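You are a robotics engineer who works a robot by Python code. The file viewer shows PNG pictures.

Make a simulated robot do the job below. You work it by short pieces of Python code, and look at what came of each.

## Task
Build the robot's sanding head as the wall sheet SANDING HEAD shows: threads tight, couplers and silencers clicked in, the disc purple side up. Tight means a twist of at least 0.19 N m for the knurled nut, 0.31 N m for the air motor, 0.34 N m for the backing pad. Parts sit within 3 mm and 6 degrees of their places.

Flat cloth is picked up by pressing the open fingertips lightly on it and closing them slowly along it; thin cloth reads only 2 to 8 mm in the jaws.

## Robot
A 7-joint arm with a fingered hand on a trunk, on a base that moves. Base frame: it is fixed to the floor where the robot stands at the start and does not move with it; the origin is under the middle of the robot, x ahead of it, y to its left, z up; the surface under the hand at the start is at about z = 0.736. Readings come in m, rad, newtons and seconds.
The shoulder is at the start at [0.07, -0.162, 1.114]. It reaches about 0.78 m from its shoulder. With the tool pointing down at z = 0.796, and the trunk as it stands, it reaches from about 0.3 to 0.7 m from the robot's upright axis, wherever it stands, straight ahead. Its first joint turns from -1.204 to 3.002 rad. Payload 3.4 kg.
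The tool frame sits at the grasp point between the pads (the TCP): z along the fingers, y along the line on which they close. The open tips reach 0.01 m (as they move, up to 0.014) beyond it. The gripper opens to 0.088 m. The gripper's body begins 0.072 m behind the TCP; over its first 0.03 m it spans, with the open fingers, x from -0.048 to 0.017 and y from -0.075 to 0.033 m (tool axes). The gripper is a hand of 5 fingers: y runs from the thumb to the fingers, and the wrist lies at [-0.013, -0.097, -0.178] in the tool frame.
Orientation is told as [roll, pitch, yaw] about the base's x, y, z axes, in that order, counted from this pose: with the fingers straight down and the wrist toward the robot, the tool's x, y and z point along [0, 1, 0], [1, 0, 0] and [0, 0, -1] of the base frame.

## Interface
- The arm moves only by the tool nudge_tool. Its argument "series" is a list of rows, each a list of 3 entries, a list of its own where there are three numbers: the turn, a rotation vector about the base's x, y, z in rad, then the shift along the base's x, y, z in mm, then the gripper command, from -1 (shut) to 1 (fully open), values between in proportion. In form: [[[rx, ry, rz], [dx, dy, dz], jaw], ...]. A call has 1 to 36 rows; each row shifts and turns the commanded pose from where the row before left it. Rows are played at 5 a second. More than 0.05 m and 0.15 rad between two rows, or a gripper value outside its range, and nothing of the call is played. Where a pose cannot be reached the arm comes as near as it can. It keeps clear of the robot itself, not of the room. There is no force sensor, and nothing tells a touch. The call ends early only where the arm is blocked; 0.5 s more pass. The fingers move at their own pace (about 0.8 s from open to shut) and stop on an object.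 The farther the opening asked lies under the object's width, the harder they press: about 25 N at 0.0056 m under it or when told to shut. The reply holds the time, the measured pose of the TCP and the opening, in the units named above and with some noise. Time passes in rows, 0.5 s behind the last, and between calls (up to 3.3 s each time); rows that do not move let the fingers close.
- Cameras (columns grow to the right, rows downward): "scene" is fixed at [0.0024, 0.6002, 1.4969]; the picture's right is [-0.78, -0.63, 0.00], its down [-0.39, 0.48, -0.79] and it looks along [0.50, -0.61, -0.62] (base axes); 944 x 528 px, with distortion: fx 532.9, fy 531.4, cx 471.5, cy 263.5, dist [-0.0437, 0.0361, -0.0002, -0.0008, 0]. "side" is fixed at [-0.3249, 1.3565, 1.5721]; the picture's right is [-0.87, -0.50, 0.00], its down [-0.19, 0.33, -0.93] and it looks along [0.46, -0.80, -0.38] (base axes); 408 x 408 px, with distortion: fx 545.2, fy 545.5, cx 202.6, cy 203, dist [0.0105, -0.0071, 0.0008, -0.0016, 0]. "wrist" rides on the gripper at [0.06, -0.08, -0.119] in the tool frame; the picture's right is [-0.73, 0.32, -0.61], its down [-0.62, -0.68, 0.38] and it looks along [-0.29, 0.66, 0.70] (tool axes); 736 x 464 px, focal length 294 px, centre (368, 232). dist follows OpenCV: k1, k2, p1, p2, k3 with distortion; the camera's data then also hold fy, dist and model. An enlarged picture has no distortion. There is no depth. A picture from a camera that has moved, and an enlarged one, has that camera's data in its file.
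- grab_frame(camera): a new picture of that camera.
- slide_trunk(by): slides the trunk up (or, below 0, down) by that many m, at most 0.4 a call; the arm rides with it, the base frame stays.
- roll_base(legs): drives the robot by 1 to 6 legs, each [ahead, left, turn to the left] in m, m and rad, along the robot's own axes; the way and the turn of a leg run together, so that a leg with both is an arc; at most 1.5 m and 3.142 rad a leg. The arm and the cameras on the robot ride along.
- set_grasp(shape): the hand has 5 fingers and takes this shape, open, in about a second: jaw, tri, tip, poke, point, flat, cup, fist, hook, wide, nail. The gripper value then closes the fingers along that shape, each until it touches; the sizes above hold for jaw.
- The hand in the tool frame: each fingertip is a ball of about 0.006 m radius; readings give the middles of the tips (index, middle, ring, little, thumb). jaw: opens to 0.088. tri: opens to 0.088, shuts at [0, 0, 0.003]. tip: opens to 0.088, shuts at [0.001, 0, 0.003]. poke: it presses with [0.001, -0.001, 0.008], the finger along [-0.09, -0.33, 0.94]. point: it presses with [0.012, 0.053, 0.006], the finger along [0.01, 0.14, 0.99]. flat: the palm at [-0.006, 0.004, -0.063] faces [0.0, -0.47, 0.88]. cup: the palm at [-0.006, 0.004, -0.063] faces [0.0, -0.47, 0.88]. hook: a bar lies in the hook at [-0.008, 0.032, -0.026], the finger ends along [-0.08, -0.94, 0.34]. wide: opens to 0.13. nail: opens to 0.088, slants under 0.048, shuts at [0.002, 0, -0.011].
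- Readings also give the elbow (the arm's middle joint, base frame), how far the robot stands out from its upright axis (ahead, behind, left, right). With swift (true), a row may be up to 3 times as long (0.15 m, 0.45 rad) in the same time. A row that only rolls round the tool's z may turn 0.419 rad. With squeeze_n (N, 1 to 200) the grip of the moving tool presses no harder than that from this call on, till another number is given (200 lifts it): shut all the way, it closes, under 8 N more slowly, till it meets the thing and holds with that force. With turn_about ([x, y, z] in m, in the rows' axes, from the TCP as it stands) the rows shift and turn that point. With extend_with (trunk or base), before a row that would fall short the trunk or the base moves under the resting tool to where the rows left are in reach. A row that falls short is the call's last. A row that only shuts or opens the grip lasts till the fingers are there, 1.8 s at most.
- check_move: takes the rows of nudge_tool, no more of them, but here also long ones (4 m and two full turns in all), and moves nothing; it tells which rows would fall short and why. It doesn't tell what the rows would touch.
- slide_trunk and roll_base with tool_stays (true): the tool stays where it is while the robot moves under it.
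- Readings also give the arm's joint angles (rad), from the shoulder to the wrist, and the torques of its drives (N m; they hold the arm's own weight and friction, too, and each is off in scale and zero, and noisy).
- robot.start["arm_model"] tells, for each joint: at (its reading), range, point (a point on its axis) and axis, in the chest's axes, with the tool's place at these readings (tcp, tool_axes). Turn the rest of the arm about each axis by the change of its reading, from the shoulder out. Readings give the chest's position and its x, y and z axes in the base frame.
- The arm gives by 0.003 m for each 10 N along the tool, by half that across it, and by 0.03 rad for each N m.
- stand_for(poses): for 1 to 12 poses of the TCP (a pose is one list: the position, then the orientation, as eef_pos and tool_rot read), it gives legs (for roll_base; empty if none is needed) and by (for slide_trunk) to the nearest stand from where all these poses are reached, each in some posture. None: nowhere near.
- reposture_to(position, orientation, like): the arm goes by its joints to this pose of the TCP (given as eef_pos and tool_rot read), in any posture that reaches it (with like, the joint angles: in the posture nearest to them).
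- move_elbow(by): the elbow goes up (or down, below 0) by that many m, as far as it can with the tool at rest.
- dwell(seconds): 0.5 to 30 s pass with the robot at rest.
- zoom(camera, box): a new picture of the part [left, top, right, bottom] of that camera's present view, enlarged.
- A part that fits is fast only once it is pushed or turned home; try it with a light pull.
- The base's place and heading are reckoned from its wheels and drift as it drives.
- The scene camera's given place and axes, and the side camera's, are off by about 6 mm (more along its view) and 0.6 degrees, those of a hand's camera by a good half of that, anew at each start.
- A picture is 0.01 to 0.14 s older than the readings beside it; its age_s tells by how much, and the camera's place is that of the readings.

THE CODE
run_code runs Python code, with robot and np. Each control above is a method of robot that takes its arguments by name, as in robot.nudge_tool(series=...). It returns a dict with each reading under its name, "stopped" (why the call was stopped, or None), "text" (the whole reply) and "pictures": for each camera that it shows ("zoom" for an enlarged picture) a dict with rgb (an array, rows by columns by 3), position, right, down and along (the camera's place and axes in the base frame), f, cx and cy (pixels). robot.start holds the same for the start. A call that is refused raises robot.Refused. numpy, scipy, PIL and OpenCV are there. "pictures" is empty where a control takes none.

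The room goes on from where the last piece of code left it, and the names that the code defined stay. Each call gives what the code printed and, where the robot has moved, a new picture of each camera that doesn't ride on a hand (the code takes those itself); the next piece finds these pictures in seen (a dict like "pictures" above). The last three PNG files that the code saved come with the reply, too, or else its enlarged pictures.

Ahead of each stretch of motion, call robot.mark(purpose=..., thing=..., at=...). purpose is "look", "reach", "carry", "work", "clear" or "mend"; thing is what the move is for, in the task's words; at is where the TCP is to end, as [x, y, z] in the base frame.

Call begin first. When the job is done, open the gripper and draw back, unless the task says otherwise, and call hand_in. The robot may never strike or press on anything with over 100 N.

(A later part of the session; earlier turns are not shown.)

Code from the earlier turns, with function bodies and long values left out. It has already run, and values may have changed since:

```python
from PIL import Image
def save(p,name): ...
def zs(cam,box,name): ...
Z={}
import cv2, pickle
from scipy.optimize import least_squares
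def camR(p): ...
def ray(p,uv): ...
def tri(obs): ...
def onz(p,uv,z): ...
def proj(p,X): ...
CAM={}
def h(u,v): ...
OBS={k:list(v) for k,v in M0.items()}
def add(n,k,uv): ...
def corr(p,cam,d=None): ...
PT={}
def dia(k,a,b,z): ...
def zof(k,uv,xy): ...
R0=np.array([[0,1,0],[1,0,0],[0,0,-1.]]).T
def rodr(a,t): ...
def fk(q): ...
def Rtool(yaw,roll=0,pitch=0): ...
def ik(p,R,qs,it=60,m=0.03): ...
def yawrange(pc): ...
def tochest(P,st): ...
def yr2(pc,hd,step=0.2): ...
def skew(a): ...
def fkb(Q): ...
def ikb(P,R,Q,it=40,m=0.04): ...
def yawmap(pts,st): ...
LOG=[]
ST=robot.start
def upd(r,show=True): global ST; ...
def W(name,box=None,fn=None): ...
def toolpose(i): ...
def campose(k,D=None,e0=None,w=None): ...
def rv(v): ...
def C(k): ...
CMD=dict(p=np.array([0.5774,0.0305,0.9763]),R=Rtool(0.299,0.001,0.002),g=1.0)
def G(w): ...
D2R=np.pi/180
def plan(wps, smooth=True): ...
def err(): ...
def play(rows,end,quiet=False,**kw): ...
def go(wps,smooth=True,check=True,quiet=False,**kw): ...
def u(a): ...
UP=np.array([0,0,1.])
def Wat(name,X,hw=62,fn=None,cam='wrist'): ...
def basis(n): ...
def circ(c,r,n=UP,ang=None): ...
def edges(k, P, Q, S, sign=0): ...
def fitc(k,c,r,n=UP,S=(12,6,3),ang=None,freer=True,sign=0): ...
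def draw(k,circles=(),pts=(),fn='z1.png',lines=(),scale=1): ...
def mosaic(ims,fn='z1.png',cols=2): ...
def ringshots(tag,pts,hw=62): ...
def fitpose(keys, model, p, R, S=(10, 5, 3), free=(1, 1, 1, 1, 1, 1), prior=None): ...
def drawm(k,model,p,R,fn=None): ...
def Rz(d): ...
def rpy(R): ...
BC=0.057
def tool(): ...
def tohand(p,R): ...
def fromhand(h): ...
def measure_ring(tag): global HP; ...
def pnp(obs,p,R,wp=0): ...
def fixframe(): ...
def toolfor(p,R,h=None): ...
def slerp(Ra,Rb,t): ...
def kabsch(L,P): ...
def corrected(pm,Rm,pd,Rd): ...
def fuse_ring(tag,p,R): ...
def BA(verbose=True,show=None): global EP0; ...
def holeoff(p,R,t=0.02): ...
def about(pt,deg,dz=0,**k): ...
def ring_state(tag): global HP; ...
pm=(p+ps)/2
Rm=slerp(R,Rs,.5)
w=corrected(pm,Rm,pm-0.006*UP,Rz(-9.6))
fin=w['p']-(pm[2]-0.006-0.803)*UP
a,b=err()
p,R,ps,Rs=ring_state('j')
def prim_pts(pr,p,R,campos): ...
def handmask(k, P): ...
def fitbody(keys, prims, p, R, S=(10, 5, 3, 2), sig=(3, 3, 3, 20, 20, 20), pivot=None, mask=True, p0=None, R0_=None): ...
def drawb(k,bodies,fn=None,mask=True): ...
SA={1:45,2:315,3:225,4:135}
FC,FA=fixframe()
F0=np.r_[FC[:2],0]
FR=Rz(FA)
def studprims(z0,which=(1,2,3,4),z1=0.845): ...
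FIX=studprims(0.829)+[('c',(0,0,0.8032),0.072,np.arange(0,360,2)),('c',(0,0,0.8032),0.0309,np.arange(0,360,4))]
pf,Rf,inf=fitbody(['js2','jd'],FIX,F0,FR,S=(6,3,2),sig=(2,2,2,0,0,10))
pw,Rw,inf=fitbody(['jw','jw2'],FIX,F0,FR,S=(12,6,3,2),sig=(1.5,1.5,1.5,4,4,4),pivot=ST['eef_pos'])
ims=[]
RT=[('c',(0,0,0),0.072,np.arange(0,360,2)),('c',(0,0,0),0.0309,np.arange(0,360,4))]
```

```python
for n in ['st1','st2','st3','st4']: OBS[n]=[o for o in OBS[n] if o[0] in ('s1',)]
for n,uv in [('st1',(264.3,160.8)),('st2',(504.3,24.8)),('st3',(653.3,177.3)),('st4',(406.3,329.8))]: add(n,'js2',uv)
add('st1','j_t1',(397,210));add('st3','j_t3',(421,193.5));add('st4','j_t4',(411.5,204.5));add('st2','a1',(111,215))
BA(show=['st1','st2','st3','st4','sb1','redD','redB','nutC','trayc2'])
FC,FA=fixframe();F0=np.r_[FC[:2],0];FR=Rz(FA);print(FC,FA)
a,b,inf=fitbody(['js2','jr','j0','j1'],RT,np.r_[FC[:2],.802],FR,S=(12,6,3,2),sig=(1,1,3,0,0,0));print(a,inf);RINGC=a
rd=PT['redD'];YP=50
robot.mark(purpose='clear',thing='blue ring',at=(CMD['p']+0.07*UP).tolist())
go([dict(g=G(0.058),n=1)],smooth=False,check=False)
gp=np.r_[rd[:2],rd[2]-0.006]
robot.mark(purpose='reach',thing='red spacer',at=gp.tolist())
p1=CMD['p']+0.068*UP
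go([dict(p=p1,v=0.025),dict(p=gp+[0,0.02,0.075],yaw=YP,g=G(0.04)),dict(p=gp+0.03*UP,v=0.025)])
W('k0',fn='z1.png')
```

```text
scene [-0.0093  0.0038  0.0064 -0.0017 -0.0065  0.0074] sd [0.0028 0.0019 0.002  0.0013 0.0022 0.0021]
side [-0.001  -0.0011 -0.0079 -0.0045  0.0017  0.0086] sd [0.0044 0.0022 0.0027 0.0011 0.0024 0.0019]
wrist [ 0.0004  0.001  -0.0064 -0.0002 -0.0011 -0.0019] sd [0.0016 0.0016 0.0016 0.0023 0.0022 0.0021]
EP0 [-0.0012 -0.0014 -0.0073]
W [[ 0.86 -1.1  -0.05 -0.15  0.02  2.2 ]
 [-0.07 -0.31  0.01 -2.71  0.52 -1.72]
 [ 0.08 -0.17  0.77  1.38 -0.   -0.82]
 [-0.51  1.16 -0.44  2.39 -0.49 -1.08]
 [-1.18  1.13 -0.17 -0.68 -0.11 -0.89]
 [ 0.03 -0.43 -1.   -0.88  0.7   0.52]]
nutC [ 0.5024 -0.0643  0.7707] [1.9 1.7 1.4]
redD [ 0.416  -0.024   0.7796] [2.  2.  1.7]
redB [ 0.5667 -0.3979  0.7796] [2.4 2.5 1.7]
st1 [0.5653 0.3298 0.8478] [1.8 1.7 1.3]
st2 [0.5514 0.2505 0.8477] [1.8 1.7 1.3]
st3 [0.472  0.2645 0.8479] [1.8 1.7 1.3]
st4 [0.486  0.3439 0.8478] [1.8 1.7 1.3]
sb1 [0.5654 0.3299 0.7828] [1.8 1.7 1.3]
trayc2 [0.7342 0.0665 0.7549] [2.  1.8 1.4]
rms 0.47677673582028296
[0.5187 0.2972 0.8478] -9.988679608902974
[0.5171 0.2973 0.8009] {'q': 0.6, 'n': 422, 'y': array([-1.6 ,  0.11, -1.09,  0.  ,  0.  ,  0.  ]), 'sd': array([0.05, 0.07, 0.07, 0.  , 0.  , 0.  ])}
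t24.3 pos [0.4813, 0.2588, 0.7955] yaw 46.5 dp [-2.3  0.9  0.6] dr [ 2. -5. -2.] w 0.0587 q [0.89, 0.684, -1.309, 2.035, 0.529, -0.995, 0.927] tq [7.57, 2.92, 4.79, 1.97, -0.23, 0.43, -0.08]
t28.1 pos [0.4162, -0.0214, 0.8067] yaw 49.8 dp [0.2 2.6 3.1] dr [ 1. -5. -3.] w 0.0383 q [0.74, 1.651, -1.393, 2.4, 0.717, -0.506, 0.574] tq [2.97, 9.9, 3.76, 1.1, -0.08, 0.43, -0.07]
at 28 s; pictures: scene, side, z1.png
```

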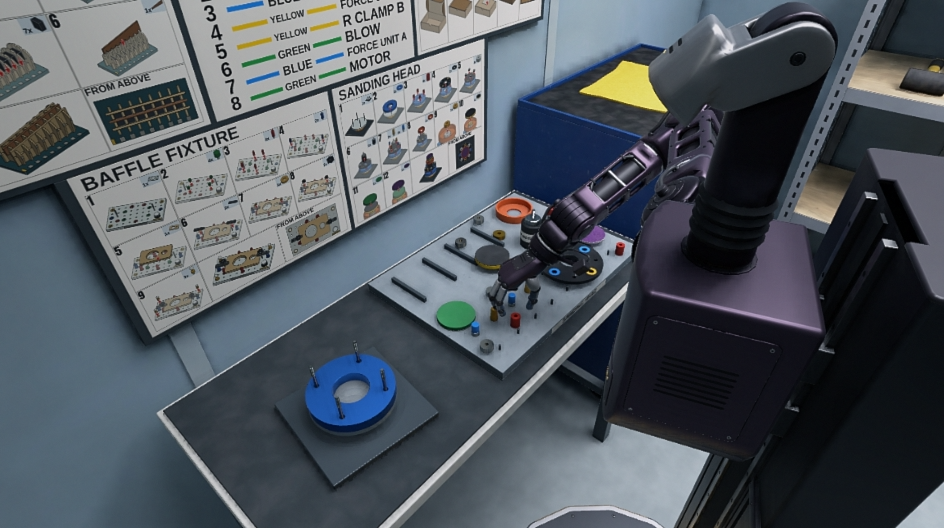

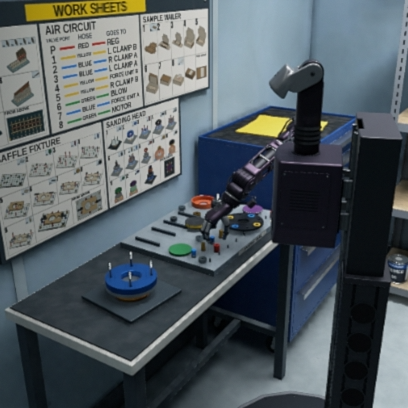

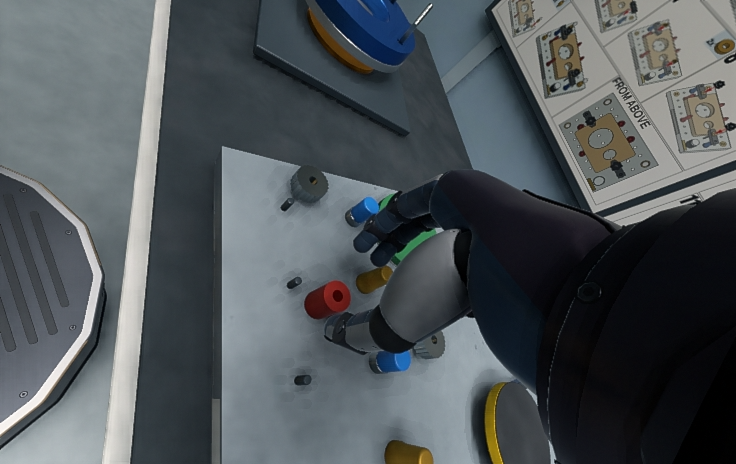

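```python
Wat('k1',rd-0.012*UP);Wat('k1s',rd-0.012*UP,60,cam='scene')
c,rr,q=fitc('k1',rd,0.0094,S=(25,12,6,3),ang=np.arange(0,360,3));print(c,rr,q)
c2,r2,q=fitc('k1',c,0.0037,S=(6,3));print(c2,r2,q)
def spacer(ro=0.0094,h=0.025): return [('c',(0,0,0),ro,np.arange(0,360,5)),('c',(0,0,0),0.0037,np.arange(0,360,10)),('s',(0,0),ro,-h+.001,-.001,14),('n',(0,0,-h),ro,np.arange(-80,81,5))]
for hh in (.024,.025,.026):
    print(hh,fitbody(['k1'],spacer(rr,hh),c2,np.eye(3),S=(6,3,2),sig=(2,2,.01,0,0,0),mask=False)[::2])
ims=[drawb('k1',[(spacer(rr),c2,np.eye(3))],mask=False),drawb('k1s',[(spacer(rr),rd,np.eye(3))],mask=False)]
for n,r_ in [('nutD',.0034),('nutC',.0034)]:
    k='k_'+n;Wat(k,PT[n]);c,rr_,q=fitc(k,PT[n],r_,S=(20,10,5,3));print(n,(c-PT[n])*1000,rr_,q,proj(C(k),c));ims.append(draw(k,[(c,rr_)],[PT[n]],None))
mosaic(ims,'z1.png');print(proj(C('k1'),c2))
Wat('k_st',PT['st2'],fn='z2.png');print(proj(C('k_st'),PT['st2']))
```

```text
[ 0.4192 -0.0229  0.7796] 0.009595023880729045 0.9833333333333333
[ 0.4192 -0.0229  0.7796] 0.003717338245956771 1.0
0.024 (array([ 0.4192, -0.0229,  0.7796]), {'q': 0.9, 'n': 169, 'y': array([-0.03, -0.01,  0.  ,  0.  ,  0.  ,  0.  ]), 'sd': array([0.03, 0.02, 0.01, 0.  , 0.  , 0.  ])})
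0.025 (array([ 0.4192, -0.0229,  0.7796]), {'q': 0.89, 'n': 169, 'y': array([-0.04, -0.02,  0.  ,  0.  ,  0.  ,  0.  ]), 'sd': array([0.03, 0.02, 0.01, 0.  , 0.  , 0.  ])})
0.026 (array([ 0.4192, -0.0229,  0.7796]), {'q': 0.83, 'n': 169, 'y': array([-0.01, -0.01, -0.  ,  0.  ,  0.  ,  0.  ]), 'sd': array([0.03, 0.02, 0.01, 0.  , 0.  , 0.  ])})
nutD [2.1071 0.5627 0.    ] 0.002127918125489414 0.5555555555555556 [381.3776 230.7799]
nutC [0.6931 0.1535 0.    ] 1.2552590537119724e-05 0.9555555555555556 [372.4282 231.8688]
[448.5893 192.5133]
[368.4573  31.6999]
at 28 s; pictures: z1.png, z2.png
```

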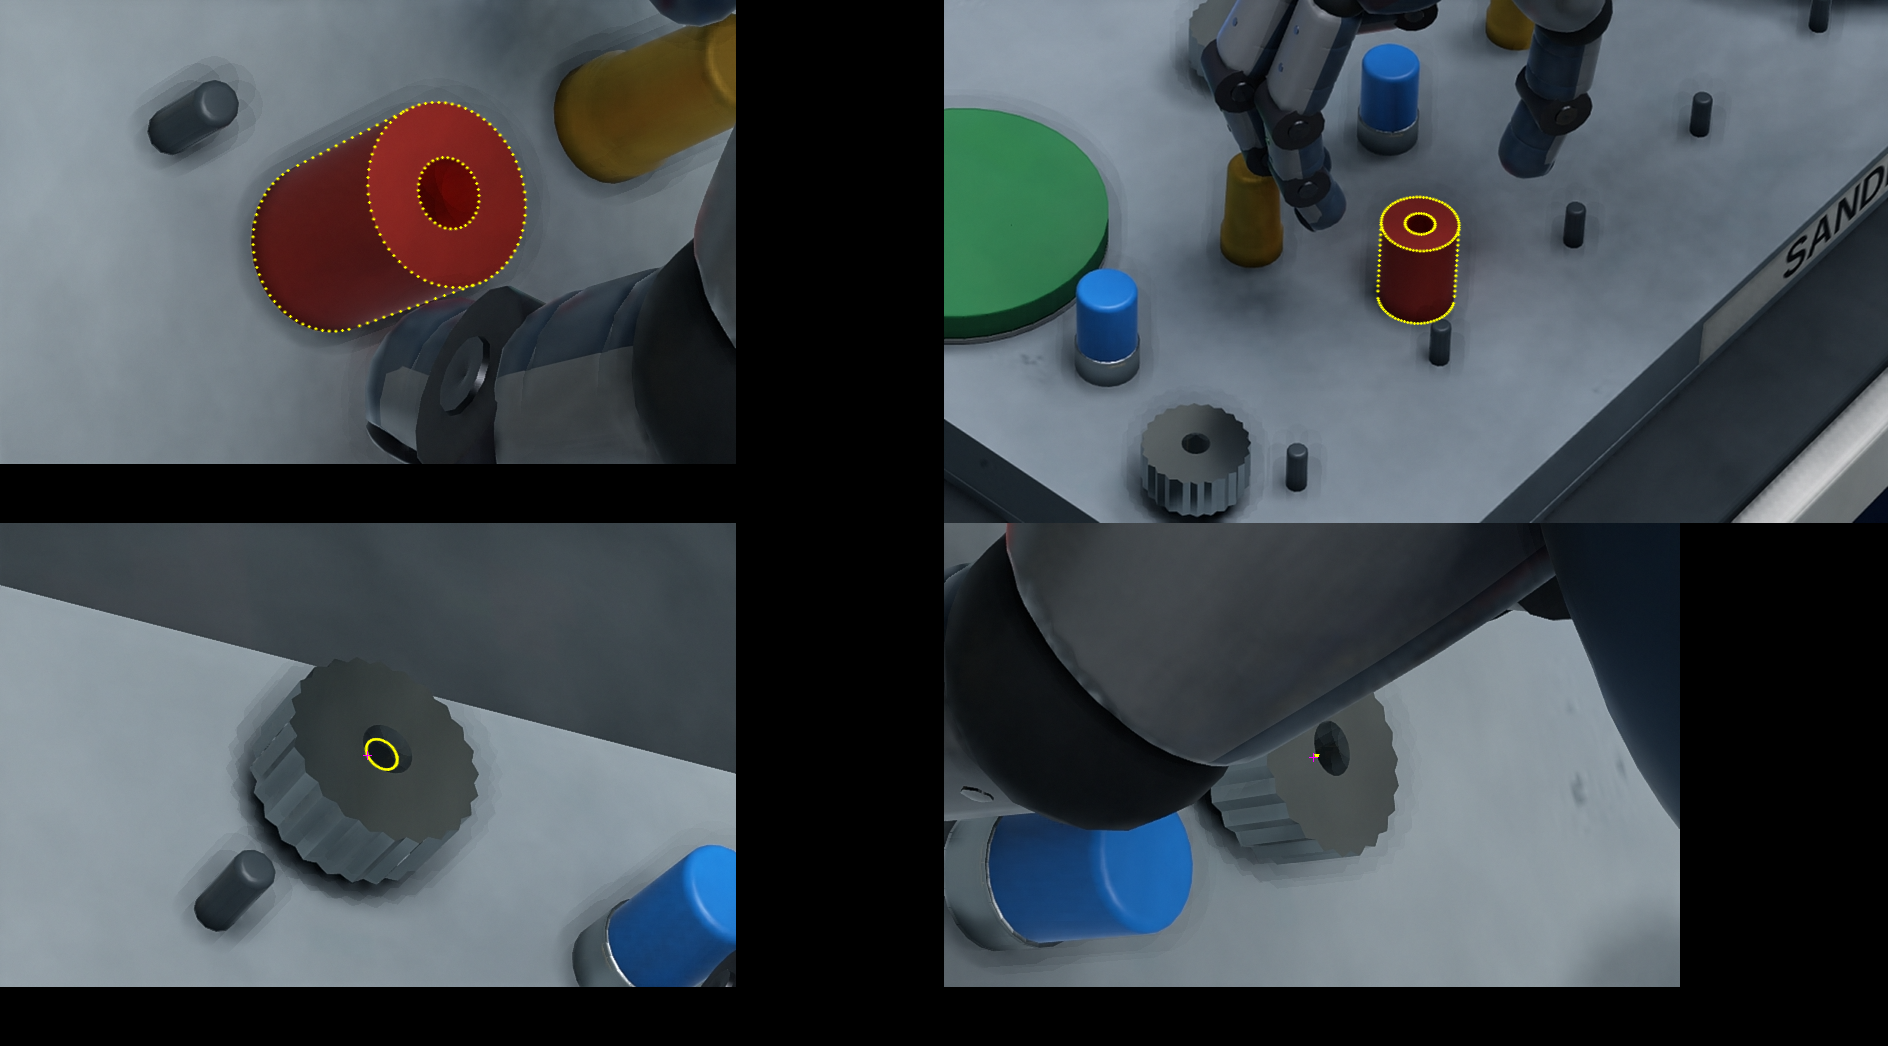

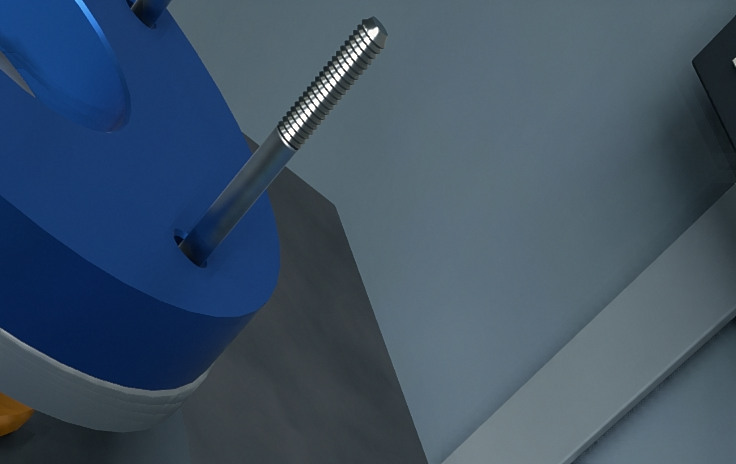

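```python
add('redD','k1',(448.6,192.5));add('nutD','k_nutD',(387,225.5));add('nutC','k_nutC',(388,225.5));add('st2','k_st',(379,24))
BA(show=['st1','st2','redD','nutC','nutD'])
print(fitc('k1',PT['redD'],0.0095,S=(6,3)))
SP=spacer(0.0095,0.025)
def reto(pd,Rd=None,**k):
    # commanded pose that brings the true tool to (pd,Rd)
    tp,tR=tool();Rd=tR if Rd is None else Rd
    return dict(p=CMD['p']+(np.array(pd)-tp),R=Rd@tR.T@CMD['R'],**k)
print(tool()[0],rpy(tool()[1]@R0.T))
```

```text
scene [-0.0097  0.0041  0.0063 -0.0016 -0.0066  0.0068] sd [0.0028 0.0019 0.002  0.0012 0.0022 0.0021]
side [-0.0009 -0.0008 -0.0078 -0.0044  0.0015  0.0081] sd [0.0044 0.0021 0.0027 0.001  0.0023 0.0019]
wrist [ 0.0001  0.0006 -0.0063 -0.     -0.0016 -0.0023] sd [0.0015 0.0016 0.0016 0.0022 0.0021 0.0021]
EP0 [-0.001  -0.0015 -0.0068]
W [[ 0.35 -0.17  0.27 -2.75  0.67 -1.71]
 [ 0.21 -0.15  0.88  1.29 -0.04 -0.55]
 [-0.41  1.17 -0.31  2.25 -0.61 -0.82]
 [-1.06  1.13 -0.07 -0.75  0.02 -0.67]
 [ 0.12 -0.43 -0.89 -0.88  0.71  0.77]
 [-1.5  -0.36 -1.35 -0.02  0.66 -1.84]]
nutC [ 0.5027 -0.0638  0.7707] [1.8 1.7 1.4]
nutD [0.4201 0.0628 0.7707] [1.8 1.7 1.4]
redD [ 0.4161 -0.0231  0.7801] [1.8 1.7 1.4]
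st1 [0.5652 0.3305 0.8479] [1.8 1.7 1.3]
st2 [0.5513 0.2511 0.8477] [1.8 1.7 1.3]
rms 0.47479155748238966
(array([ 0.4161, -0.0231,  0.7801]), np.float64(0.009465749632719242), 0.9888888888888889)
[ 0.4147 -0.0218  0.8054] [-0.14 -0.2  49.74]
at 28 s; pictures: none, as the robot has not moved
```

```python
rd=PT['redD'];gp=np.r_[rd[:2],rd[2]-0.0075]-0.0008*u(50)
go([reto(gp,Rtool(50*D2R),v=0.012)])
r=go([dict(g=-1,n=1)],smooth=False,check=False,squeeze_n=12);print(r['fingertips'])
def inhand(tag,prims,h,S=(20,10,5,3,2),sig=(3,3,3,60,60,0),off=-0.012,hw=62,fn='z1.png'):
    p,R=fromhand(h);Wat(tag,p+off*R[:,2],hw);p,R,inf=fitbody([tag],prims,p,R,S=S,sig=sig);h=tohand(p,R)
    print('in hand',np.round(h[0]*1000,1),'axis',np.round(-h[1][:,2]*1000)[:2],'world',p,rpy(R),inf['q'],inf['n'],inf['sd'])
    if fn: drawb(tag,[(prims,p,R)],fn)
    return h
HP=tohand(rd,np.eye(3));HP=(np.array([0,0.001,-0.0075]),HP[1])
HP=inhand('l1',SP,HP)
```

```text
t29.2 pos [0.4161, -0.023, 0.7731] yaw 50.3 dp [-0.8  2.9  2.2] dr [ 0. -5.  1.] w 0.0383 q [0.696, 1.588, -1.45, 2.327, 0.567, -0.457, 0.656] tq [2.59, 9.87, 3.23, 1.15, -0.15, 0.51, -0.04]
t30.7 pos [0.4161, -0.0233, 0.7729] yaw 50.2 dp [-0.8  2.6  2. ] dr [ 0. -5. -1.] w 0.0118 q [0.696, 1.588, -1.45, 2.325, 0.567, -0.456, 0.658] tq [2.58, 9.89, 3.55, 1.27, -0.1, 0.41, -0.05]
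[[0.0079, 0.0122, 0.0036], [-0.0069, 0.0117, 0.0036], [-0.0217, -0.0056, -0.0479], [-0.0296, -0.0064, -0.0525], [0.0, -0.0112, 0.0018]]
in hand [-0.3  2.5 -9.2] axis [ -4. -20.] world [ 0.4179 -0.0216  0.7821] [-1.06  0.53 -0.  ] 0.99 112 [0.24 0.08 0.29 3.61 2.97 0.  ]
at 31 s; pictures: scene, side, z1.png
```

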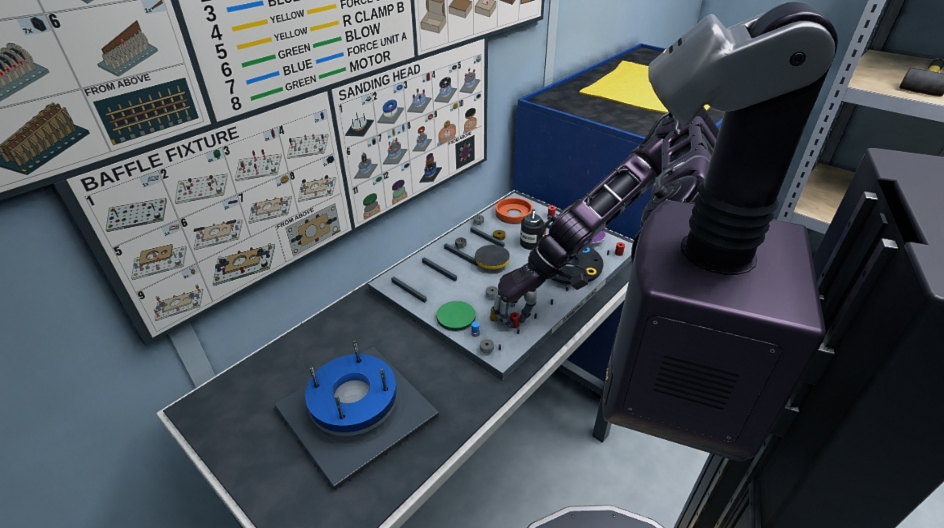

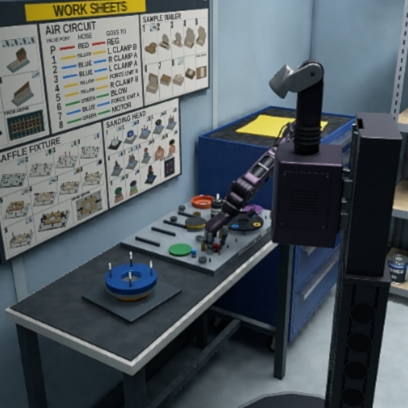

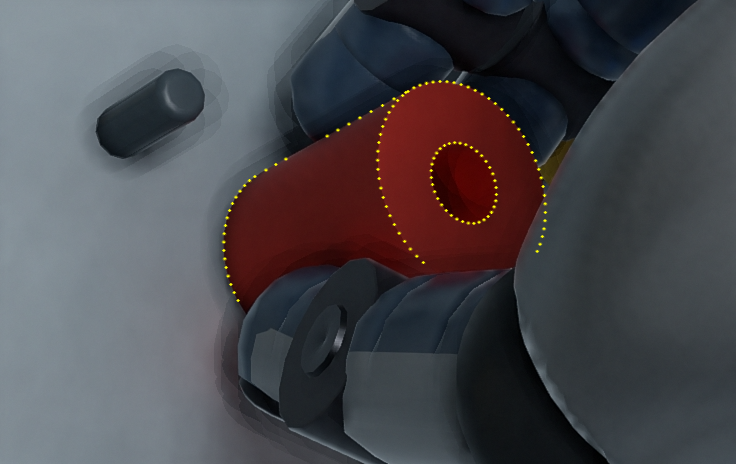

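```python
FC,FA=fixframe();F0=np.r_[FC[:2],0];FR=Rz(FA);print(FC,FA)
def stud(i,z=None): return F0+FR@(BC*u(SA[i]))+(FC[2] if z is None else z)*UP
def upright(h,yaw):
    # tool orientation near this yaw that sets the held part's axis upright
    R=Rtool(yaw*D2R);ax=R@h[1][:,2];v=np.cross(ax,UP);return rv(v/max(np.linalg.norm(v),1e-9)*np.arcsin(np.linalg.norm(v)))@R
BIAS={}
def carry(h,top,yaw,lift=0.045,zc=None,v0=0.02):
    tR=upright(h,yaw);tp=np.array(top)-tR@h[0];b=BIAS.get('fix',np.zeros(3));tp=tp-b
    zc=tp[2]+0.018 if zc is None else zc
    p0=CMD['p'];d=tp-p0;d[2]=0;dh=d/np.linalg.norm(d)
    a=p0+lift*UP;bq=np.r_[(p0+dh*0.09)[:2],zc];c=np.r_[(tp-dh*0.015)[:2],zc]
    L=np.linalg.norm(d)
    return go([dict(p=a,v=v0),dict(p=bq,R=slerp(CMD['R'],tR,0.09/L)),dict(p=c,R=tR),dict(p=tp,v=0.013)])
BIAS['fix']=np.array([-0.001,0.002,0.0015])
robot.mark(purpose='carry',thing='red spacer',at=stud(3,0.818).tolist())
r=carry(HP,stud(3)+0.032*UP,50)
HP=inhand('m1',SP,HP,fn=None)
ZT=FC[2]
def studmodel(z0=0.828): return [('s',BC*u(SA[i]),0.0029,z0,ZT-0.002,12) for i in SA]+[('c',BC*u(SA[i])+ZT*UP,0.0021,np.arange(0,360,15)) for i in SA]
STM=studmodel()
Wat('m2',np.array([stud(i) for i in SA]+list(circ(np.r_[FC[:2],.8],.072))));Wat('m3',stud(3)-0.012*UP);Wat('m4',stud(4)-0.012*UP);Wat('m5',stud(1)-0.012*UP)
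a,b,inf=fitbody(['m2'],RT,np.r_[FC[:2],0.801],FR,S=(12,6,3,2),sig=(2,2,2,4,4,0));print('ring',a,rpy(b),inf)
pw,Rw,inf=fitbody(['m3','m4','m5'],STM,F0+a-np.r_[FC[:2],0.801],FR,S=(10,5,3,2),sig=(1.5,1.5,1.5,4,4,4),pivot=ST['eef_pos']);print('studs',pw+Rw@(0.801*UP),rpy(Rw),inf)
mosaic([drawb(k,[(STM,pw,Rw),(RT,a,b),(SP,*fromhand(HP))]) for k in ['m2','m3','m4','m5']],'z1.png')
```

```text
[0.5186 0.2977 0.8478] -9.939084040089346
t34.0 pos [0.4726, 0.2633, 0.8714] yaw 50.0 dp [1.4 1.8 2.3] dr [ 2. -2. -1.] w 0.0001 q [1.325, 0.63, -1.534, 2.131, 0.789, -1.199, 1.028] tq [8.02, 1.46, 5.39, 0.83, -0.34, 0.27, -0.06]
in hand [-1.4  3.6 -9.3] axis [ 5. -3.] world [0.4759 0.265  0.8808] [ 1.2  -0.32 -0.23] 0.75 16 [ 1.26  0.49  1.35 18.24 16.64  0.  ]
ring [0.5159 0.2971 0.8011] [-0.07  0.03 -9.94] {'q': 0.83, 'n': 173, 'y': array([-2.66, -0.67,  0.12, -1.08,  0.65,  0.  ]), 'sd': array([0.15, 0.11, 0.3 , 2.89, 2.95, 0.  ])}
studs [0.5161 0.2966 0.8003] [-0.11  0.03 -9.82] {'q': 0.77, 'n': 66, 'y': array([ 0.26, -0.42, -0.71, -1.89,  0.78,  2.03]), 'sd': array([0.31, 0.1 , 0.39, 2.93, 3.83, 2.4 ])}
at 34 s; pictures: scene, side, z1.png
```

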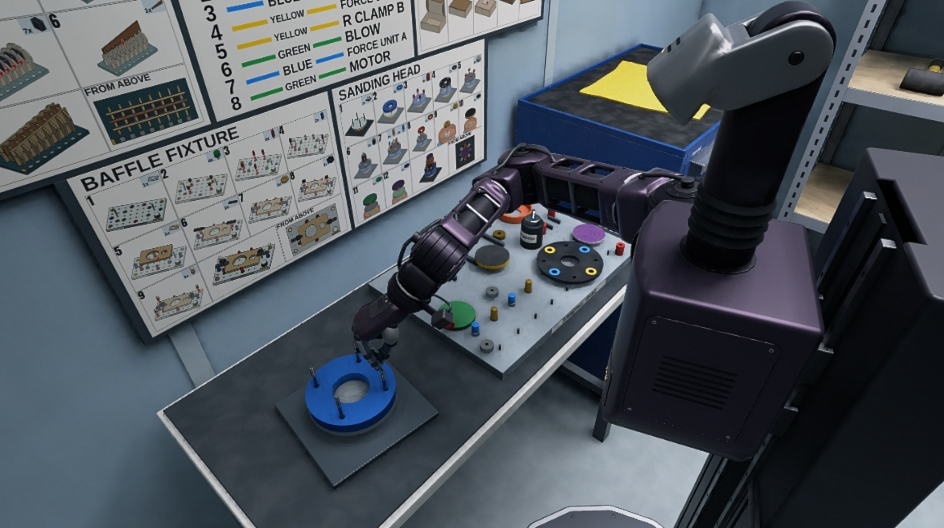

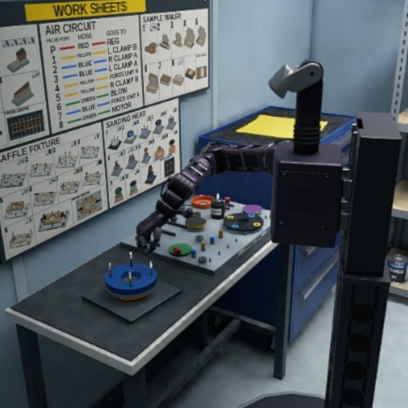

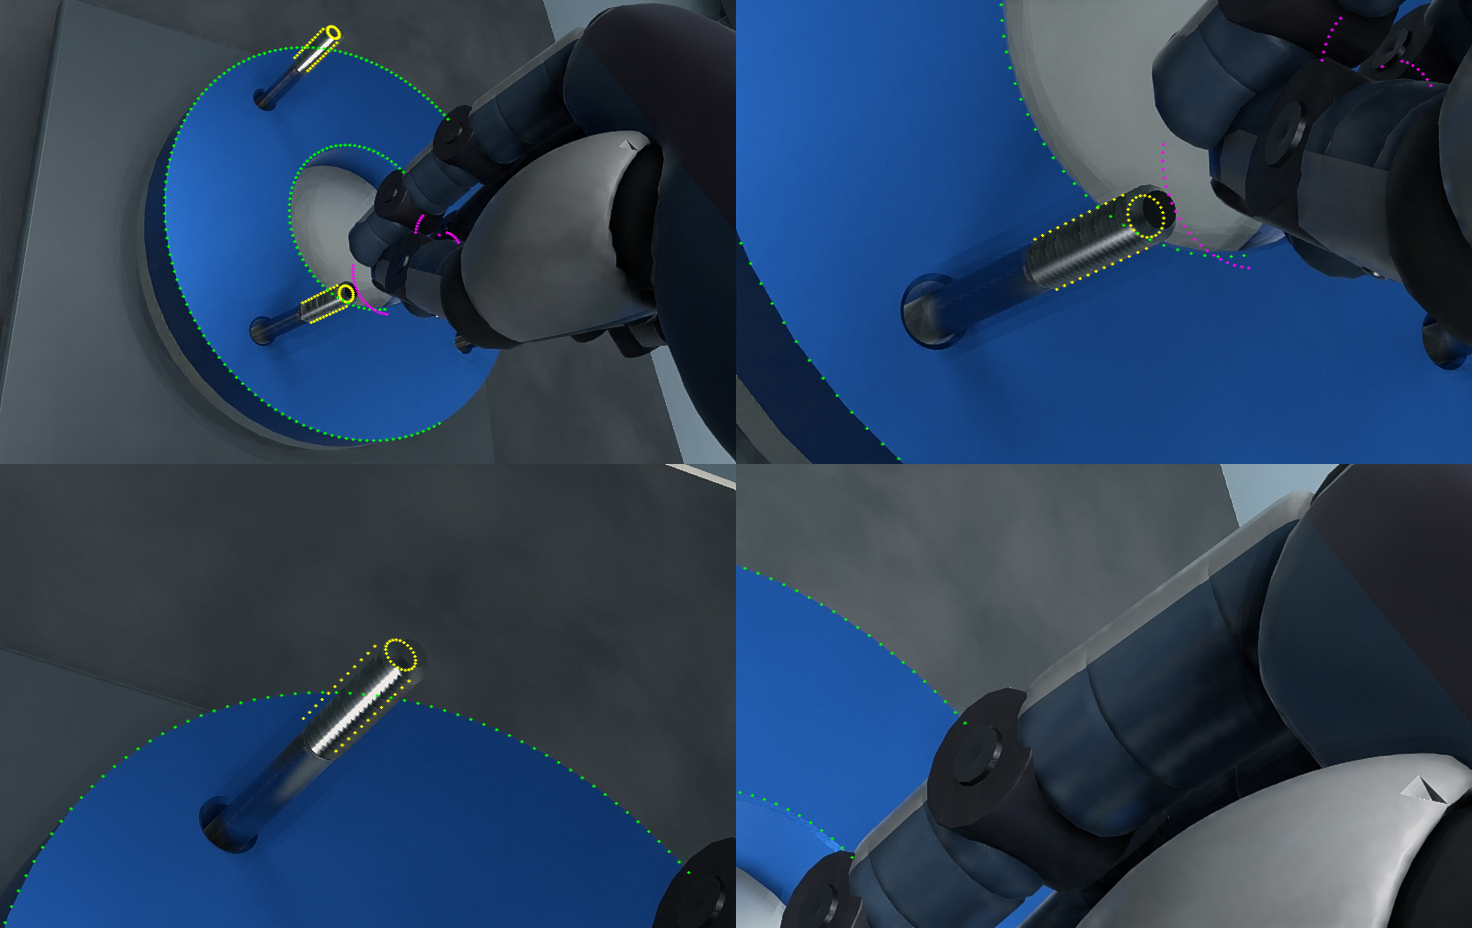

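```python
print(r['text'])
def findred(im):
    im=im.astype(int);m=(im[...,0]>1.9*im[...,1])&(im[...,0]>1.9*im[...,2])&(im[...,0]>45)
    n,lab,st,ce=cv2.connectedComponentsWithStats(m.astype(np.uint8));return [(tuple(np.round(c)),int(s[4])) for s,c in zip(st[1:],ce[1:]) if s[4]>=4]
for c in ['scene','side','wrist']:
    p=robot.grab_frame(camera=c)['pictures'][c];print(c,findred(p['rgb']))
zs('scene',[370,180,660,380],'z1.png');zs('scene',[400,330,760,528],'z2.png');W('_f',fn='z3.png');
```

```text
clock: 34.0
eef_pos: [0.4726, 0.2633, 0.8714]
tool_rot: [0.004, -0.023, 0.872]
width: 0.0001
shape: tri
fingertips: [[0.0083, 0.0031, 0.0036], [-0.0083, 0.0, 0.0028], [-0.0209, -0.0066, -0.0513], [-0.0299, -0.0077, -0.0556], [0.0015, 0.0013, 0.0012]]
joint angles: [1.325, 0.63, -1.534, 2.131, 0.789, -1.199, 1.028]
joint torques: [8.02, 1.46, 5.39, 0.83, -0.34, 0.27, -0.06]
elbow: [0.4469, -0.0811, 1.0494]
joints allow a turn about the tool's z of: [2.443, -2.443]
trunk travel left (down, up): [-0.6, 0.34]
robot x, y, heading: [0.036, 0.1275, 0.299]
stands out: [0.498, 0.261, 0.261, 0.381]
chest position: [0.0398, 0.1278, 1.1148]
chest axes: [[0.9558, 0.294, -0.0008], [-0.294, 0.9558, 0.0013], [0.0012, -0.001, 1.0]]
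scene [((np.float64(123.0), np.float64(42.0)), 5), ((np.float64(21.0), np.float64(62.0)), 5), ((np.float64(14.0), np.float64(66.0)), 7), ((np.float64(7.0), np.float64(69.0)), 7), ((np.float64(1.0), np.float64(73.0)), 8), ((np.float64(428.0), np.float64(76.0)), 5), ((np.float64(520.0), np.float64(205.0)), 4), ((np.float64(528.0), np.float64(208.0)), 38), ((np.float64(551.0), np.float64(213.0)), 25), ((np.float64(511.0), np.float64(219.0)), 105), ((np.float64(545.0), np.float64(227.0)), 15), ((np.float64(620.0), np.float64(248.0)), 74), ((np.float64(449.0), np.float64(326.0)), 11)]
side [((np.float64(98.0), np.float64(43.0)), 4), ((np.float64(66.0), np.float64(48.0)), 12), ((np.float64(202.0), np.float64(198.0)), 75), ((np.float64(227.0), np.float64(200.0)), 10), ((np.float64(201.0), np.float64(205.0)), 49), ((np.float64(176.0), np.float64(250.0)), 14)]
wrist [((np.float64(615.0), np.float64(130.0)), 5), ((np.float64(660.0), np.float64(178.0)), 5)]
at 34 s; pictures: z1.png, z2.png, z3.png
```

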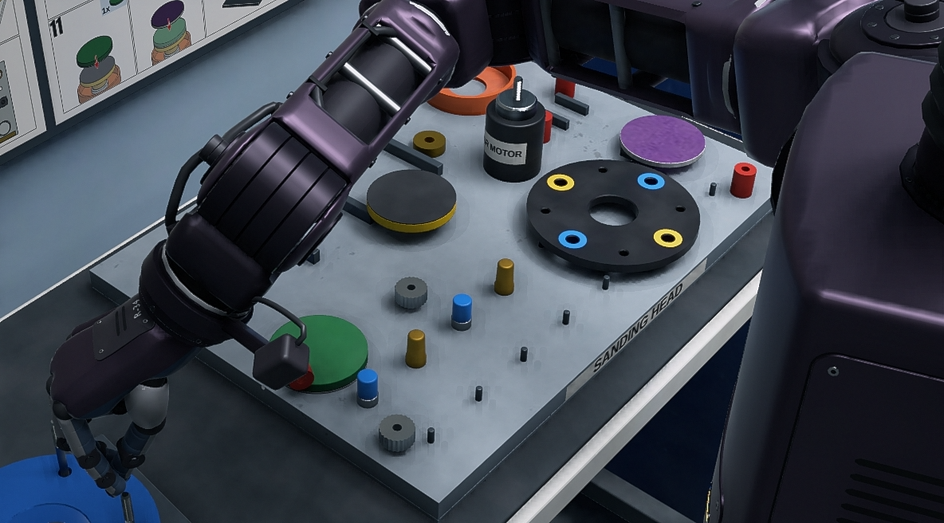

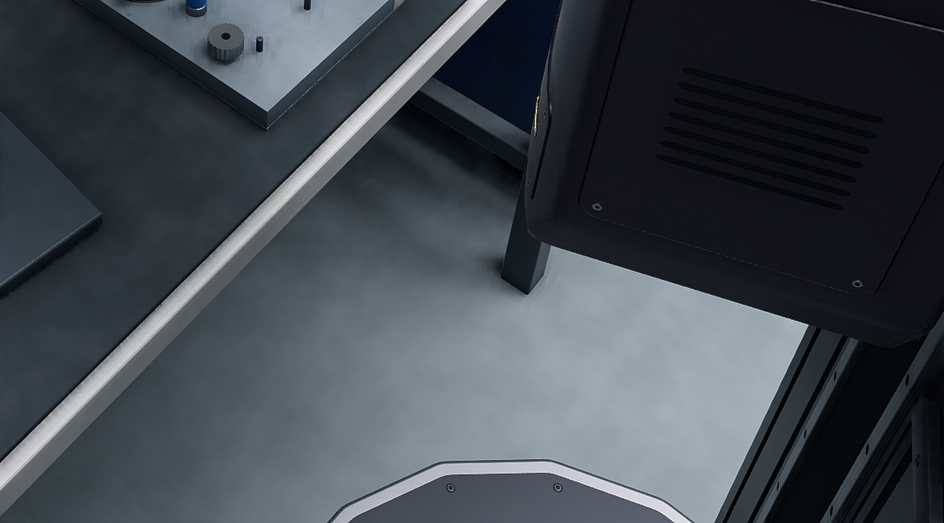

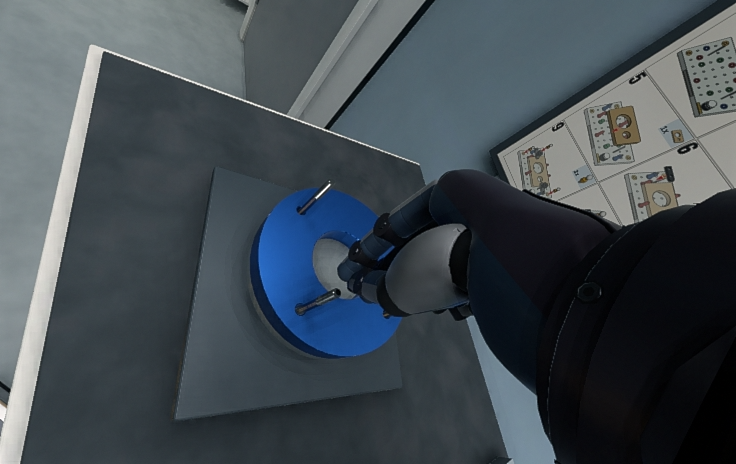

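```python
X=onz(C('_s'),(449,326),0.765) if CAM['_s']=='scene' else None
Wat('n1',np.array([0.515,0.06,0.765]),50,cam='scene',fn='z1.png');Wat('n2',np.array([0.515,0.06,0.765]),30,cam='side')
Image.fromarray(Z['n2']['rgb']).resize((816,816),Image.LANCZOS).save('z2.png')
Wat('n3',np.array(ST['eef_pos'])+[0,0,.03],50,cam='scene',fn='z3.png');
```

```text
at 34 s; pictures: z1.png, z2.png, z3.png
```

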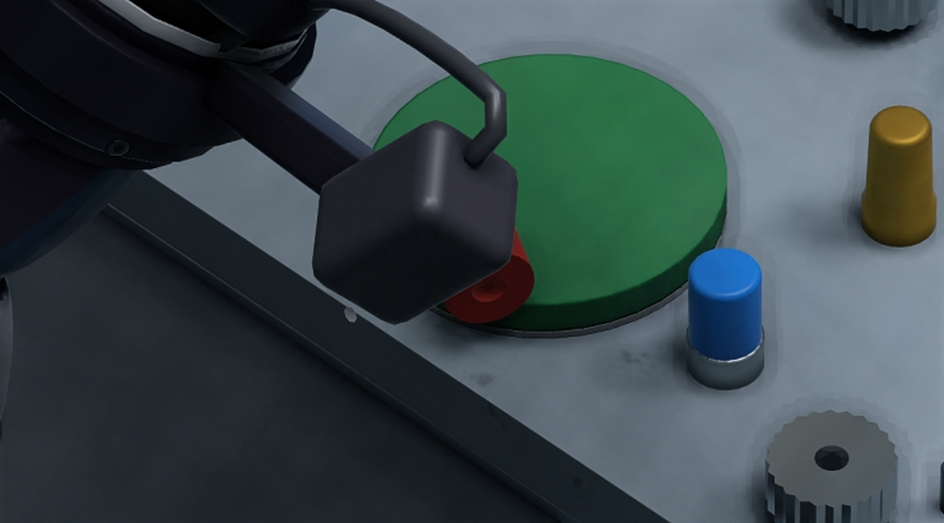

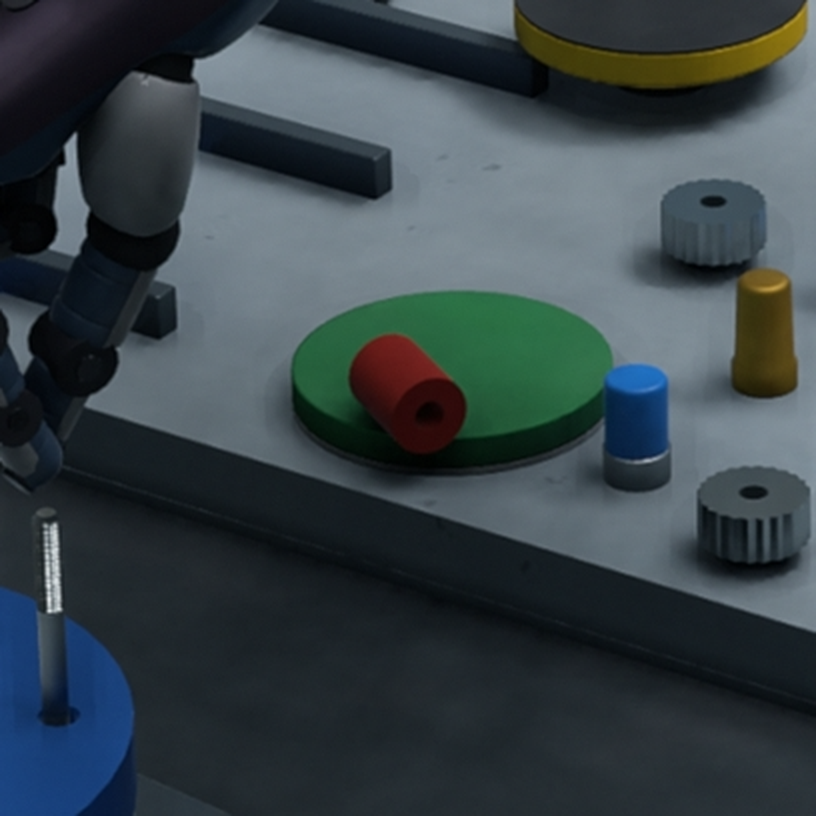

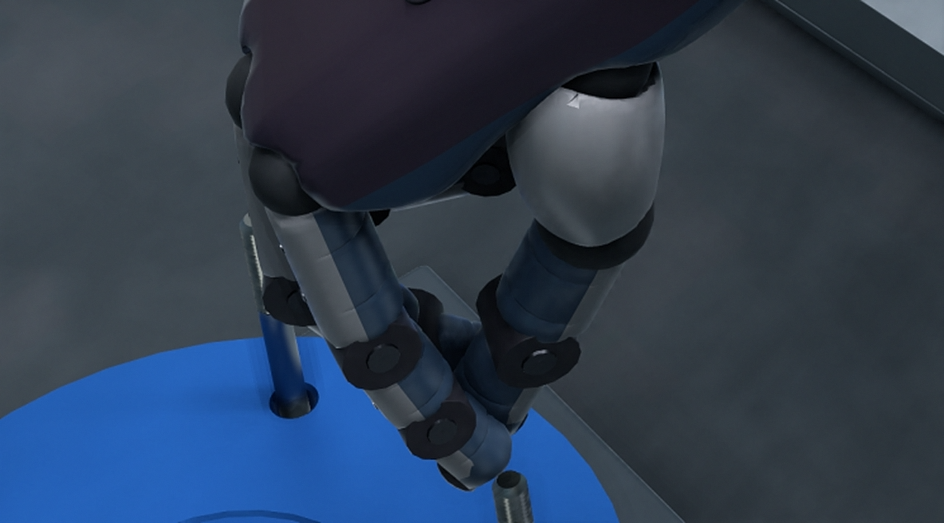

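```python
gz=0.7635
e1=onz(C('n2'),h(428,413),gz+.0095);e1b=onz(C('n1'),(489,286),gz+.0095);print(e1,e1b,tri([(C('n2'),h(428,413)),(C('n1'),(489,286))]),PT['green'])
def lying(az): return np.c_[np.cross(u(az+90),u(az)),u(az+90),u(az)]
best=[]
for az in range(120,180,10):
    a,b,inf=fitbody(['n2','n1'],SP,e1b,lying(az),S=(5,3,2),sig=(1,1,1,20,20,150),mask=False);best.append((inf['q'],az,a,b));print(az,a,np.arctan2(b[1,2],b[0,2])/D2R,b[2,2],inf['q'])
_,_,sp_p,sp_R=max(best,key=lambda t:t[0])
Image.fromarray(drawb('n2',[(SP,sp_p,sp_R)],mask=False)).resize((816,816),Image.LANCZOS).save('z1.png')
sc=sp_p-0.0125*sp_R[:,2];az=np.arctan2(sp_R[1,2],sp_R[0,2])/D2R;print('centre',sc,az)
def Ry_tool(R,deg): return R@rodr(np.array([0,1.,0]),deg*D2R)
print(Ry_tool(Rtool(0),70))
```

```text
[0.5028 0.0693 0.773 ] [0.5025 0.0699 0.773 ] (array([0.5021, 0.0704, 0.7737]), [np.float64(4.554287401595901e-05), np.float64(4.554287401587321e-05)]) [0.5194 0.0315 0.7637]
120 [0.5025 0.0702 0.7727] 139.51296227265277 0.0032165754881352303 0.67
130 [0.5024 0.0701 0.7727] 144.33429452201165 0.0043022223373442876 0.84
140 [0.5022 0.0703 0.7728] 145.09802960176836 0.002251282448969803 0.88
150 [0.5022 0.0703 0.7728] 145.12287232812662 0.0026118031631307166 0.88
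160 [0.5022 0.0703 0.7729] 145.36410405412292 0.0006572416485395006 0.88
170 [0.5023 0.0701 0.7727] 147.49589191287188 0.007085220049909822 0.87
centre [0.5125 0.0631 0.7728] 145.09802960176836
[[ 0.      1.      0.    ]
 [ 0.342   0.      0.9397]
 [ 0.9397  0.     -0.342 ]]
at 34 s; pictures: z1.png
```

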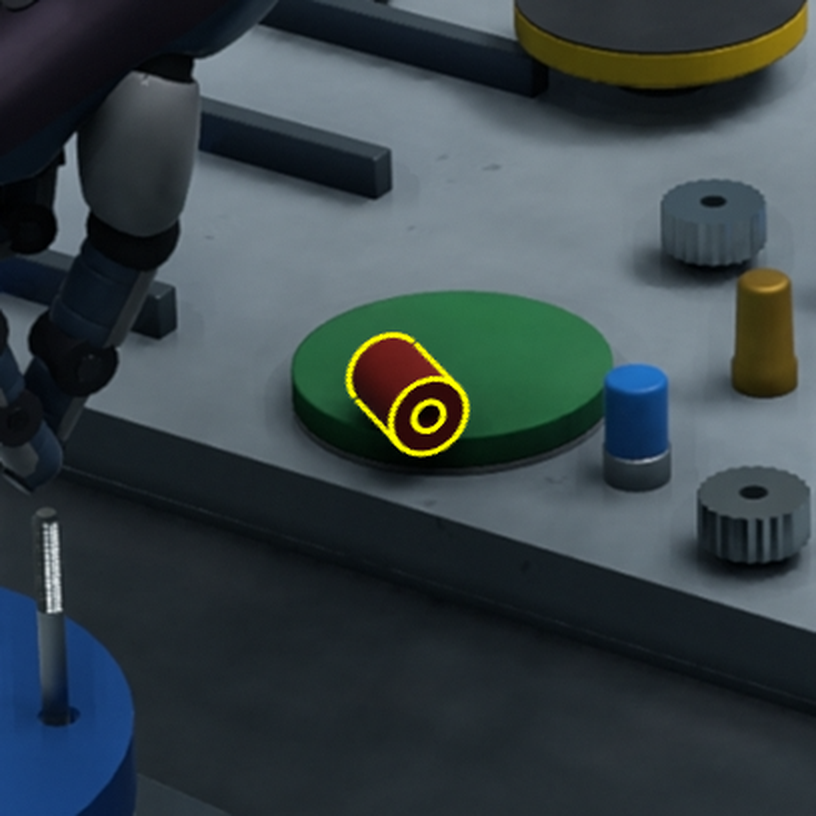

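```python
def chestT(): 
    return np.array(ST['chest position']),np.array(ST['chest axes']).T
def simpath(wps,q=None):
    rows,end=plan(wps);cp,cR=chestT();p,R=CMD['p'].copy(),CMD['R'].copy();q=np.array(ST['joint angles'] if q is None else q);okk=True
    for rw in rows:
        p=p+np.array(rw[1])/1000;R=rv(np.array(rw[0]))@R;q,ok=ik(cR.T@(p-cp),cR.T@R,q,40,0.01);okk&=ok
    _,_,ps,_=fk(q);return okk,np.round(q,2),'elbow',np.round(cp+cR@ps[3],3),'wrist',np.round(cp+cR@ps[5],3)
Rp=Ry_tool(Rtool(55*D2R),-15)
pk=sc+0.002*u(az)-0.003*Rp[:,2]
for phi in (40,55,70,85):
    Rq=Ry_tool(Rtool((phi-90)*D2R),75)
    wps=[dict(p=pk+0.04*UP,R=Rp),dict(p=pk),dict(p=pk+0.06*UP),dict(p=stud(3)+0.03*UP,R=Rq,w=.14),dict(p=stud(3,0.816))]
    rows,_=plan(wps);print(phi,len(rows),simpath(wps));print(robot.check_move(series=rows)['text'])
```

```text
40 28 (True, array([ 0.06,  0.16, -0.93,  1.94, -1.12, -1.31,  2.64]), 'elbow', array([ 0.195, -0.02 ,  0.808]), 'wrist', array([0.275, 0.227, 0.85 ]))
every row is in reach
fingertips at the last pose, as now bent (base frame): [[0.477, 0.267, 0.825], [0.471, 0.266, 0.81], [0.425, 0.236, 0.811], [0.419, 0.232, 0.803], [0.472, 0.266, 0.819]]
55 26 (True, array([ 0.29,  0.46, -1.19,  2.04, -0.87, -1.3 ,  2.78]), 'elbow', array([ 0.276, -0.085,  0.842]), 'wrist', array([0.292, 0.177, 0.85 ]))
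every row is in reach
fingertips at the last pose, as now bent (base frame): [[0.476, 0.269, 0.824], [0.471, 0.267, 0.809], [0.434, 0.225, 0.81], [0.429, 0.22, 0.803], [0.472, 0.267, 0.818]]
70 25 (True, array([ 0.28,  0.6 , -1.11,  2.07, -0.76, -0.94,  2.75]), 'elbow', array([ 0.28 , -0.126,  0.859]), 'wrist', array([0.321, 0.133, 0.85 ]))
every row is in reach
fingertips at the last pose, as now bent (base frame): [[0.476, 0.27, 0.824], [0.472, 0.266, 0.809], [0.447, 0.217, 0.81], [0.444, 0.21, 0.803], [0.473, 0.267, 0.818]]
85 25 (True, array([ 0.18,  0.64, -0.88,  2.03, -0.49, -0.5 ,  2.48]), 'elbow', array([ 0.265, -0.145,  0.862]), 'wrist', array([0.36 , 0.099, 0.85 ]))
every row is in reach
fingertips at the last pose, as now bent (base frame): [[0.475, 0.271, 0.824], [0.472, 0.266, 0.809], [0.461, 0.212, 0.81], [0.459, 0.205, 0.803], [0.473, 0.267, 0.818]]
at 34 s; pictures: scene, side
```

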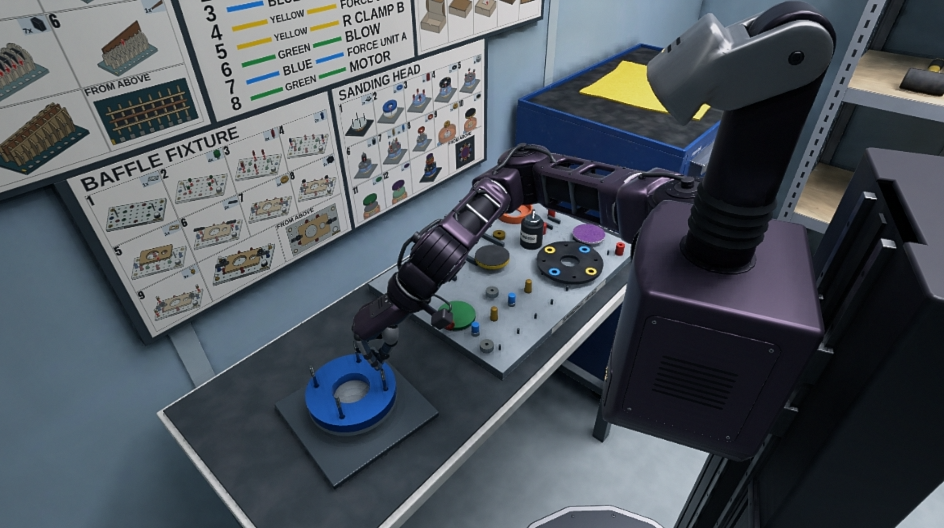

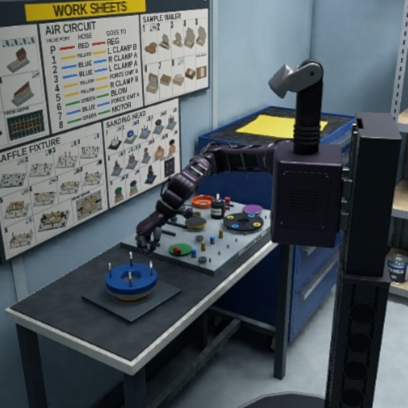

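```python
Rp=Ry_tool(Rtool((az-90)*D2R),-20)
pk=sc+0.0015*u(az)-0.0033*Rp[:,2]
robot.mark(purpose='mend',thing='red spacer',at=pk.tolist())
b=np.array([0.001,0.002,0.002])
go([dict(p=pk+[-0.01,0.04,0.09]-b,R=Rp,g=G(0.042)),dict(p=pk+0.03*UP-b,v=0.025)])
Wat('o1',sc);
a,bR,inf=fitbody(['o1'],SP,sp_p,sp_R,S=(30,15,8,4,2),sig=(3,3,3,15,15,60));print(a,sp_p,inf)
drawb('o1',[(SP,a,bR)],'z1.png');print(a-0.0125*bR[:,2],np.arctan2(bR[1,2],bR[0,2])/D2R)
```

```text
t36.1 pos [0.5087, 0.0628, 0.8075] yaw 55.1 dp [-0.6  0.2  3.6] dr [-1. -3. -1.] w 0.041 q [1.199, 1.189, -1.705, 2.283, 0.436, -0.956, 0.695] tq [5.52, 4.36, 4.48, 0.99, -0.27, 0.19, -0.09]
[0.5014 0.0705 0.7745] [0.5022 0.0703 0.7728] {'q': 0.98, 'n': 169, 'y': array([-0.82,  0.27,  1.7 , -2.2 , -3.33, 11.67]), 'sd': array([ 0.18,  0.03,  0.18, 12.44,  8.79,  2.55])}
[0.5117 0.0635 0.7746] 145.7665630013361
at 36 s; pictures: scene, side, z1.png
```

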